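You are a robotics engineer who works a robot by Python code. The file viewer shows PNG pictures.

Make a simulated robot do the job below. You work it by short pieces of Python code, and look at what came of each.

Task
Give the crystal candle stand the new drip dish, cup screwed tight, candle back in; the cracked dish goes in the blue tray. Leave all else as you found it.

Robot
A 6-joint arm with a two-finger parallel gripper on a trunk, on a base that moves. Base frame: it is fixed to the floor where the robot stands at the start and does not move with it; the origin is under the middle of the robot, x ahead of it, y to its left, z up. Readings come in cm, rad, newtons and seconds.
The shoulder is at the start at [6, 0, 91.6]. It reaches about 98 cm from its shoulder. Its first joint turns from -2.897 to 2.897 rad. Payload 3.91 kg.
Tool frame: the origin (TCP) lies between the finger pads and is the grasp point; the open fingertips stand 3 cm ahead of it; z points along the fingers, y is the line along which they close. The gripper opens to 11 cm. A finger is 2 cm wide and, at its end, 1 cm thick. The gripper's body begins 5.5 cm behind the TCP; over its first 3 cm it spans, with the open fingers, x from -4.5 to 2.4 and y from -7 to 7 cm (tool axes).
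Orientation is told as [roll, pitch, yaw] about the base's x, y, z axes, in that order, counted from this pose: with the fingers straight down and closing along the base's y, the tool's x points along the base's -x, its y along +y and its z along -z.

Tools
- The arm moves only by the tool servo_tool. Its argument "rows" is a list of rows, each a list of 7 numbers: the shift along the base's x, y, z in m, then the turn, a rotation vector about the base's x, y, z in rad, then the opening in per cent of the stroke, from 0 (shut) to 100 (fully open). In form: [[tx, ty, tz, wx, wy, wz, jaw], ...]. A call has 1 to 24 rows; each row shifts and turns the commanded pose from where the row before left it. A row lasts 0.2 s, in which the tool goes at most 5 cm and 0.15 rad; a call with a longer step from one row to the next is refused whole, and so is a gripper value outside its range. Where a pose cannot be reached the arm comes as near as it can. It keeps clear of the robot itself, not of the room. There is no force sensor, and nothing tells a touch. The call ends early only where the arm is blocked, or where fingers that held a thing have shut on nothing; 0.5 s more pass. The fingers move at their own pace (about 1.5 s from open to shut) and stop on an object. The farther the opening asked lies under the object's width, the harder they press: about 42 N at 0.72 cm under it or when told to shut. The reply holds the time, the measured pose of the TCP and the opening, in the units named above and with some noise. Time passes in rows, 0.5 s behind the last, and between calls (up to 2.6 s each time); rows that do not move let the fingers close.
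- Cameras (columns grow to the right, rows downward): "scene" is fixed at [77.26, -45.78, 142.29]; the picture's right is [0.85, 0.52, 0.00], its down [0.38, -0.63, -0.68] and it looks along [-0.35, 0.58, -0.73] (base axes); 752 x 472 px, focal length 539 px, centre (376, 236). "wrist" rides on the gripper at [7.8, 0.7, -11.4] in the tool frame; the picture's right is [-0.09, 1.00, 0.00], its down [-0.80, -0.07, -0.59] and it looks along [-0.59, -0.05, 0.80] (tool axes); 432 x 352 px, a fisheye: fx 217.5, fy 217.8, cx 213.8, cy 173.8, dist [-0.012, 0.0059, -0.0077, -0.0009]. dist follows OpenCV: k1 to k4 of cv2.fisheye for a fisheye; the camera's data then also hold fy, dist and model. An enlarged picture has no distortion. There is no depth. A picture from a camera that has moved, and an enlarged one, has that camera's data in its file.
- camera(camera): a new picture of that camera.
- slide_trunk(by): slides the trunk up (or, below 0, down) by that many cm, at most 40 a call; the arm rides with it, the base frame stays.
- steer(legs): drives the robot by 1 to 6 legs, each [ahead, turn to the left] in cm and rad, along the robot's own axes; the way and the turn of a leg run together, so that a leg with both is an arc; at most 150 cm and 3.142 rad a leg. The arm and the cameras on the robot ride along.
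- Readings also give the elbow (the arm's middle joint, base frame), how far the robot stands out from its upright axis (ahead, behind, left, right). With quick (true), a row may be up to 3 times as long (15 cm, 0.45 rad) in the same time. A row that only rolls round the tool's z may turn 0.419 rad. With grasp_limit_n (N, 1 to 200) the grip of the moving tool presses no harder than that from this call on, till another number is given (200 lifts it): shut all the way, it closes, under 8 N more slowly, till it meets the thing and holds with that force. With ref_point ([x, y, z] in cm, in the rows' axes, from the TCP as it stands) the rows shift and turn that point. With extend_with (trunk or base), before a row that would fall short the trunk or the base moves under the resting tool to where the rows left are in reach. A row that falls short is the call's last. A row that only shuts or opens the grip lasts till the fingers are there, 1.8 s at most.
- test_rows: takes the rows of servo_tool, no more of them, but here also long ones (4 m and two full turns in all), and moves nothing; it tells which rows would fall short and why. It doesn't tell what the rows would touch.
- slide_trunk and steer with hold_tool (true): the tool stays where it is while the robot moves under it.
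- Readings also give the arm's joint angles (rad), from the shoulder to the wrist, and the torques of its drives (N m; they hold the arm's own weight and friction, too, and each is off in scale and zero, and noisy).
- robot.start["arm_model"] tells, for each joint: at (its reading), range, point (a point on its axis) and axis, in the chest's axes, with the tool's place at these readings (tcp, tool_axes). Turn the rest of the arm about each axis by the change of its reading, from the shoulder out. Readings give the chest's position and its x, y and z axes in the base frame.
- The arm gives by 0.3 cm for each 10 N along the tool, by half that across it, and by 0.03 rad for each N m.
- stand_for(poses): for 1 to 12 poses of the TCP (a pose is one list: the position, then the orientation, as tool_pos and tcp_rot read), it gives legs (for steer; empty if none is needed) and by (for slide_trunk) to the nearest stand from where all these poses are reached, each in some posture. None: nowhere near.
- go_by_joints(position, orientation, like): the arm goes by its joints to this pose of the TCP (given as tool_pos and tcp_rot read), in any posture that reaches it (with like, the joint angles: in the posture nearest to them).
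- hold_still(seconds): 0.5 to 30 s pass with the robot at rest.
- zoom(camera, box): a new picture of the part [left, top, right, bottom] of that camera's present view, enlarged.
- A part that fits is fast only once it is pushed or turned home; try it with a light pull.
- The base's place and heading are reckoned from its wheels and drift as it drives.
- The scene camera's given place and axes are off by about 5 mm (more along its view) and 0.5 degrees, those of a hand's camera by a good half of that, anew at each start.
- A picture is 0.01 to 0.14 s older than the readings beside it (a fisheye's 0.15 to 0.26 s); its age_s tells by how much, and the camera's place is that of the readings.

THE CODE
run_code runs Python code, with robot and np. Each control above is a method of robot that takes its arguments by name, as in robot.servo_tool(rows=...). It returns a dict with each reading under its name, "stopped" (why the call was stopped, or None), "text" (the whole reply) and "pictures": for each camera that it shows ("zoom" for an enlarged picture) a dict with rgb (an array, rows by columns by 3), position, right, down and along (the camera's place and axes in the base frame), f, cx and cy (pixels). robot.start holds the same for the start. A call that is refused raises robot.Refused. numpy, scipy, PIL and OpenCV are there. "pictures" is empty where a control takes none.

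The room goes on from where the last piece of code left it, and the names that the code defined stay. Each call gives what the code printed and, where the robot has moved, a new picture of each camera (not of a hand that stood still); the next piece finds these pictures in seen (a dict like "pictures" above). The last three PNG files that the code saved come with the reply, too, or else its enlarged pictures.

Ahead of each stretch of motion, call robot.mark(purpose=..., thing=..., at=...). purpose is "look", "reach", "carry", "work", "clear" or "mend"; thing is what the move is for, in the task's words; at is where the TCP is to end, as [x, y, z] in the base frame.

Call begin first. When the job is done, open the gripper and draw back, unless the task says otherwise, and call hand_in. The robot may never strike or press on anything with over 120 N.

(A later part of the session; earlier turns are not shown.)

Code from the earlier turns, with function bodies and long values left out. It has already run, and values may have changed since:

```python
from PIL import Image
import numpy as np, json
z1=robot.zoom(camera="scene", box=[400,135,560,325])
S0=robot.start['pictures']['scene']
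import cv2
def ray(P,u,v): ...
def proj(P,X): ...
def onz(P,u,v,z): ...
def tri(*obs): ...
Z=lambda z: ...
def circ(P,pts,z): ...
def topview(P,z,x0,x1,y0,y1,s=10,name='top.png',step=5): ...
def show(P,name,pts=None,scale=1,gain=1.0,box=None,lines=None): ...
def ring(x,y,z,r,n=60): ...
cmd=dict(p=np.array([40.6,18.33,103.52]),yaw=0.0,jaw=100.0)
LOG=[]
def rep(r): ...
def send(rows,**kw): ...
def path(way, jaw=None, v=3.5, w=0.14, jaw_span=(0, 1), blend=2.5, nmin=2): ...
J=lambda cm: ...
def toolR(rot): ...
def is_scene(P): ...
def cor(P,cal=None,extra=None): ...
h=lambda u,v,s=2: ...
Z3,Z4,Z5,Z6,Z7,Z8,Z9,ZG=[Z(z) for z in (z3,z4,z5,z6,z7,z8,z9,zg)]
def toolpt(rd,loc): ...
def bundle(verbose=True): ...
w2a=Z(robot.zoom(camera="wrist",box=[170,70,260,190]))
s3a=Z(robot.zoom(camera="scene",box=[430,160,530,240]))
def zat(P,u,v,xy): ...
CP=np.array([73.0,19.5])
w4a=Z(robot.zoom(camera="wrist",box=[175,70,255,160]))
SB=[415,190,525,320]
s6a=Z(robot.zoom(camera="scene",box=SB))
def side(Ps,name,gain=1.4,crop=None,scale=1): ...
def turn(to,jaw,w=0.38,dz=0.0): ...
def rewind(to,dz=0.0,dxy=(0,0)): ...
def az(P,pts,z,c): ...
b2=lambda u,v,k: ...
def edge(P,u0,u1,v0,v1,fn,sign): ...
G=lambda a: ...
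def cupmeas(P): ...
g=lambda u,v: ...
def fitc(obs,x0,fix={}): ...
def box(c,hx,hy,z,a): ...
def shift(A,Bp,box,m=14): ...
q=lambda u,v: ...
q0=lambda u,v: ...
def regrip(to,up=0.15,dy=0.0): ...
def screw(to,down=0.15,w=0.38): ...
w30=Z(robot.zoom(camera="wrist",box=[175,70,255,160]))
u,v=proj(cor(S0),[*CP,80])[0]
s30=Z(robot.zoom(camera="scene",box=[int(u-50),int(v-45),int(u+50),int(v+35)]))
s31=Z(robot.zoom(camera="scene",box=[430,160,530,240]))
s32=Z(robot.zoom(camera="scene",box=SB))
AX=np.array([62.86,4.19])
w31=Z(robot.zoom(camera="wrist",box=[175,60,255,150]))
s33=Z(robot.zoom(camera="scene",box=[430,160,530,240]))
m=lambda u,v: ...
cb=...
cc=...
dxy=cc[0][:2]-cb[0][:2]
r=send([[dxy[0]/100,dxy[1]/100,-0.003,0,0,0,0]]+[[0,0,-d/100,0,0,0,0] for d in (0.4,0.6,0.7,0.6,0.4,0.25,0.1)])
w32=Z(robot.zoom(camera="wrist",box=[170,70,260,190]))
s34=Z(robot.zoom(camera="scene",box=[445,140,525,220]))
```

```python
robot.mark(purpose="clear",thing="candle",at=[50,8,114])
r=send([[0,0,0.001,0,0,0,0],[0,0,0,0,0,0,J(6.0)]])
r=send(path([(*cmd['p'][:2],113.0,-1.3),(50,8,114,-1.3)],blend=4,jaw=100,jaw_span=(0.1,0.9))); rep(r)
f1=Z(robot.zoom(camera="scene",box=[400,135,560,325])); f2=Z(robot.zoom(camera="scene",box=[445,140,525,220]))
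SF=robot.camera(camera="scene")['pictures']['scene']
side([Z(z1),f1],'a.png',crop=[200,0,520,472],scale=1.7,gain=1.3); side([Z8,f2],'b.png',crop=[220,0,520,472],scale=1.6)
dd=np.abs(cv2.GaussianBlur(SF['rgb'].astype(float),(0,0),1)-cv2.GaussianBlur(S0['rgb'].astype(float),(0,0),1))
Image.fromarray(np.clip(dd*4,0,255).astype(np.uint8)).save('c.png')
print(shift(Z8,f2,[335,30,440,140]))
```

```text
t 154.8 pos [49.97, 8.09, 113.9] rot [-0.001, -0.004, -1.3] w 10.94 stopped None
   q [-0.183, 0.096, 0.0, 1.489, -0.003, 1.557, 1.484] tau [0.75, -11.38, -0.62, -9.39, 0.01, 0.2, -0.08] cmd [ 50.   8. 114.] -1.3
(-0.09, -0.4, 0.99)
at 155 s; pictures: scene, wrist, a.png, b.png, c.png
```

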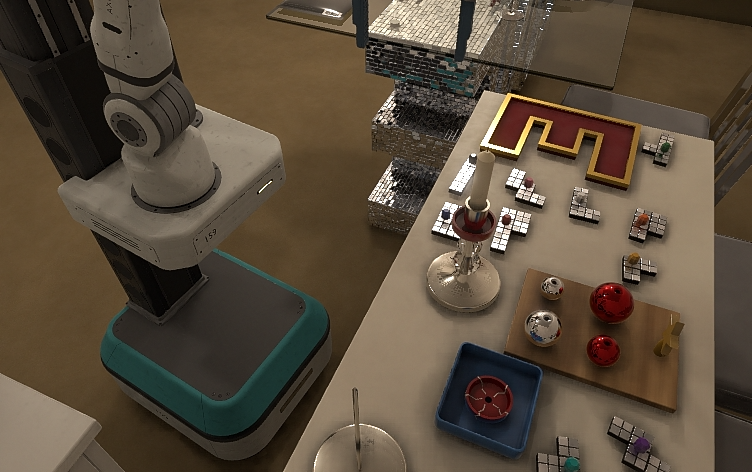

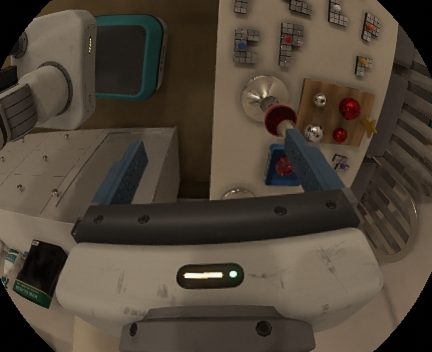

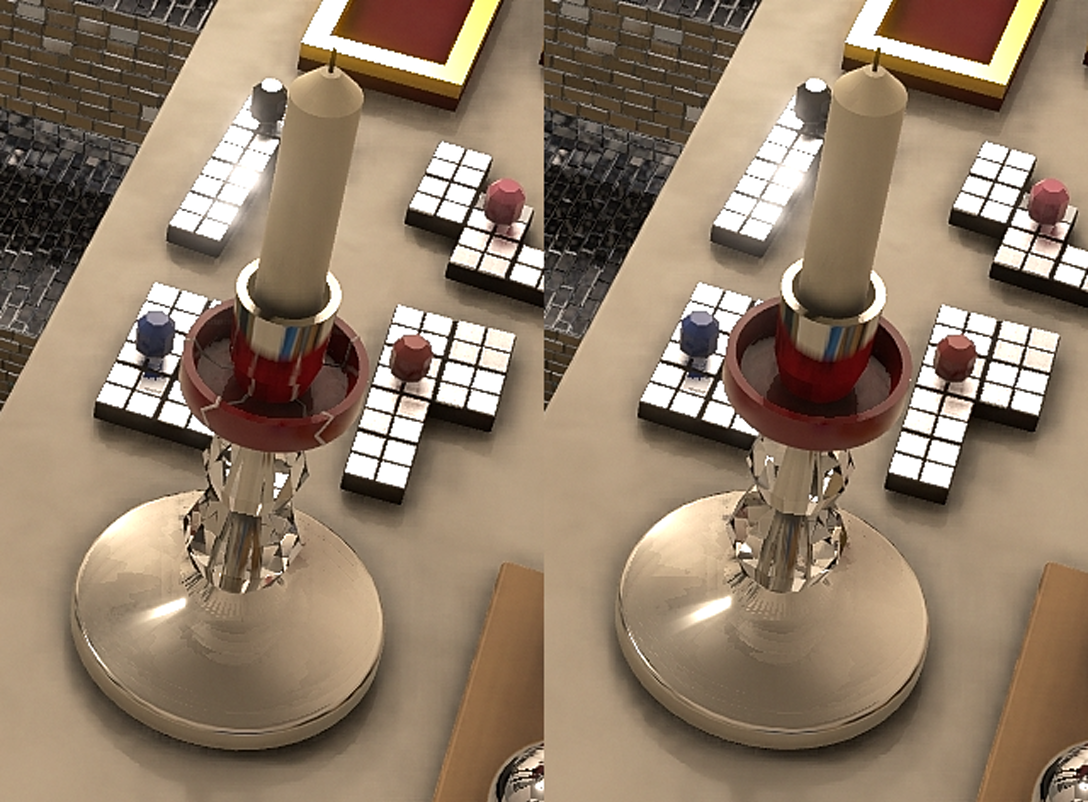

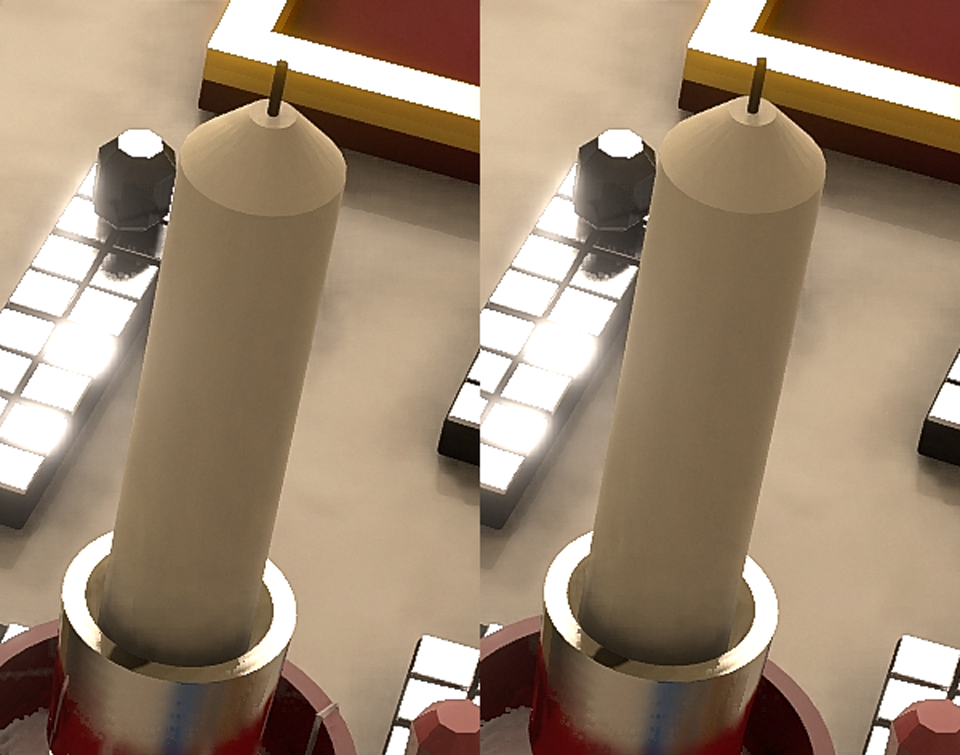

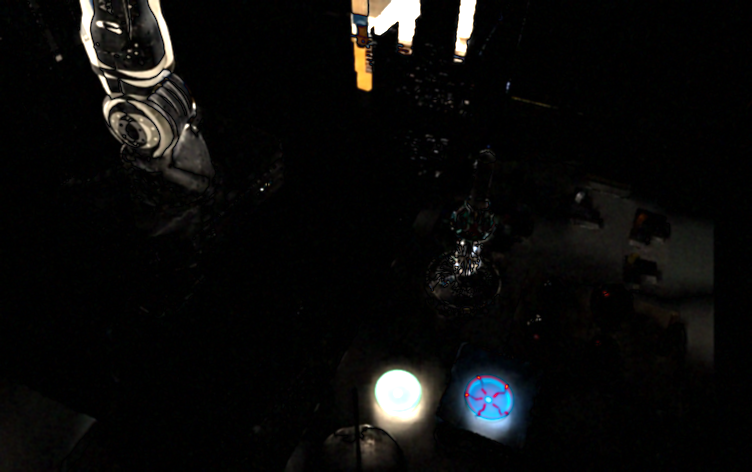

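Request:
hand_in()

```text
Handed in.
```

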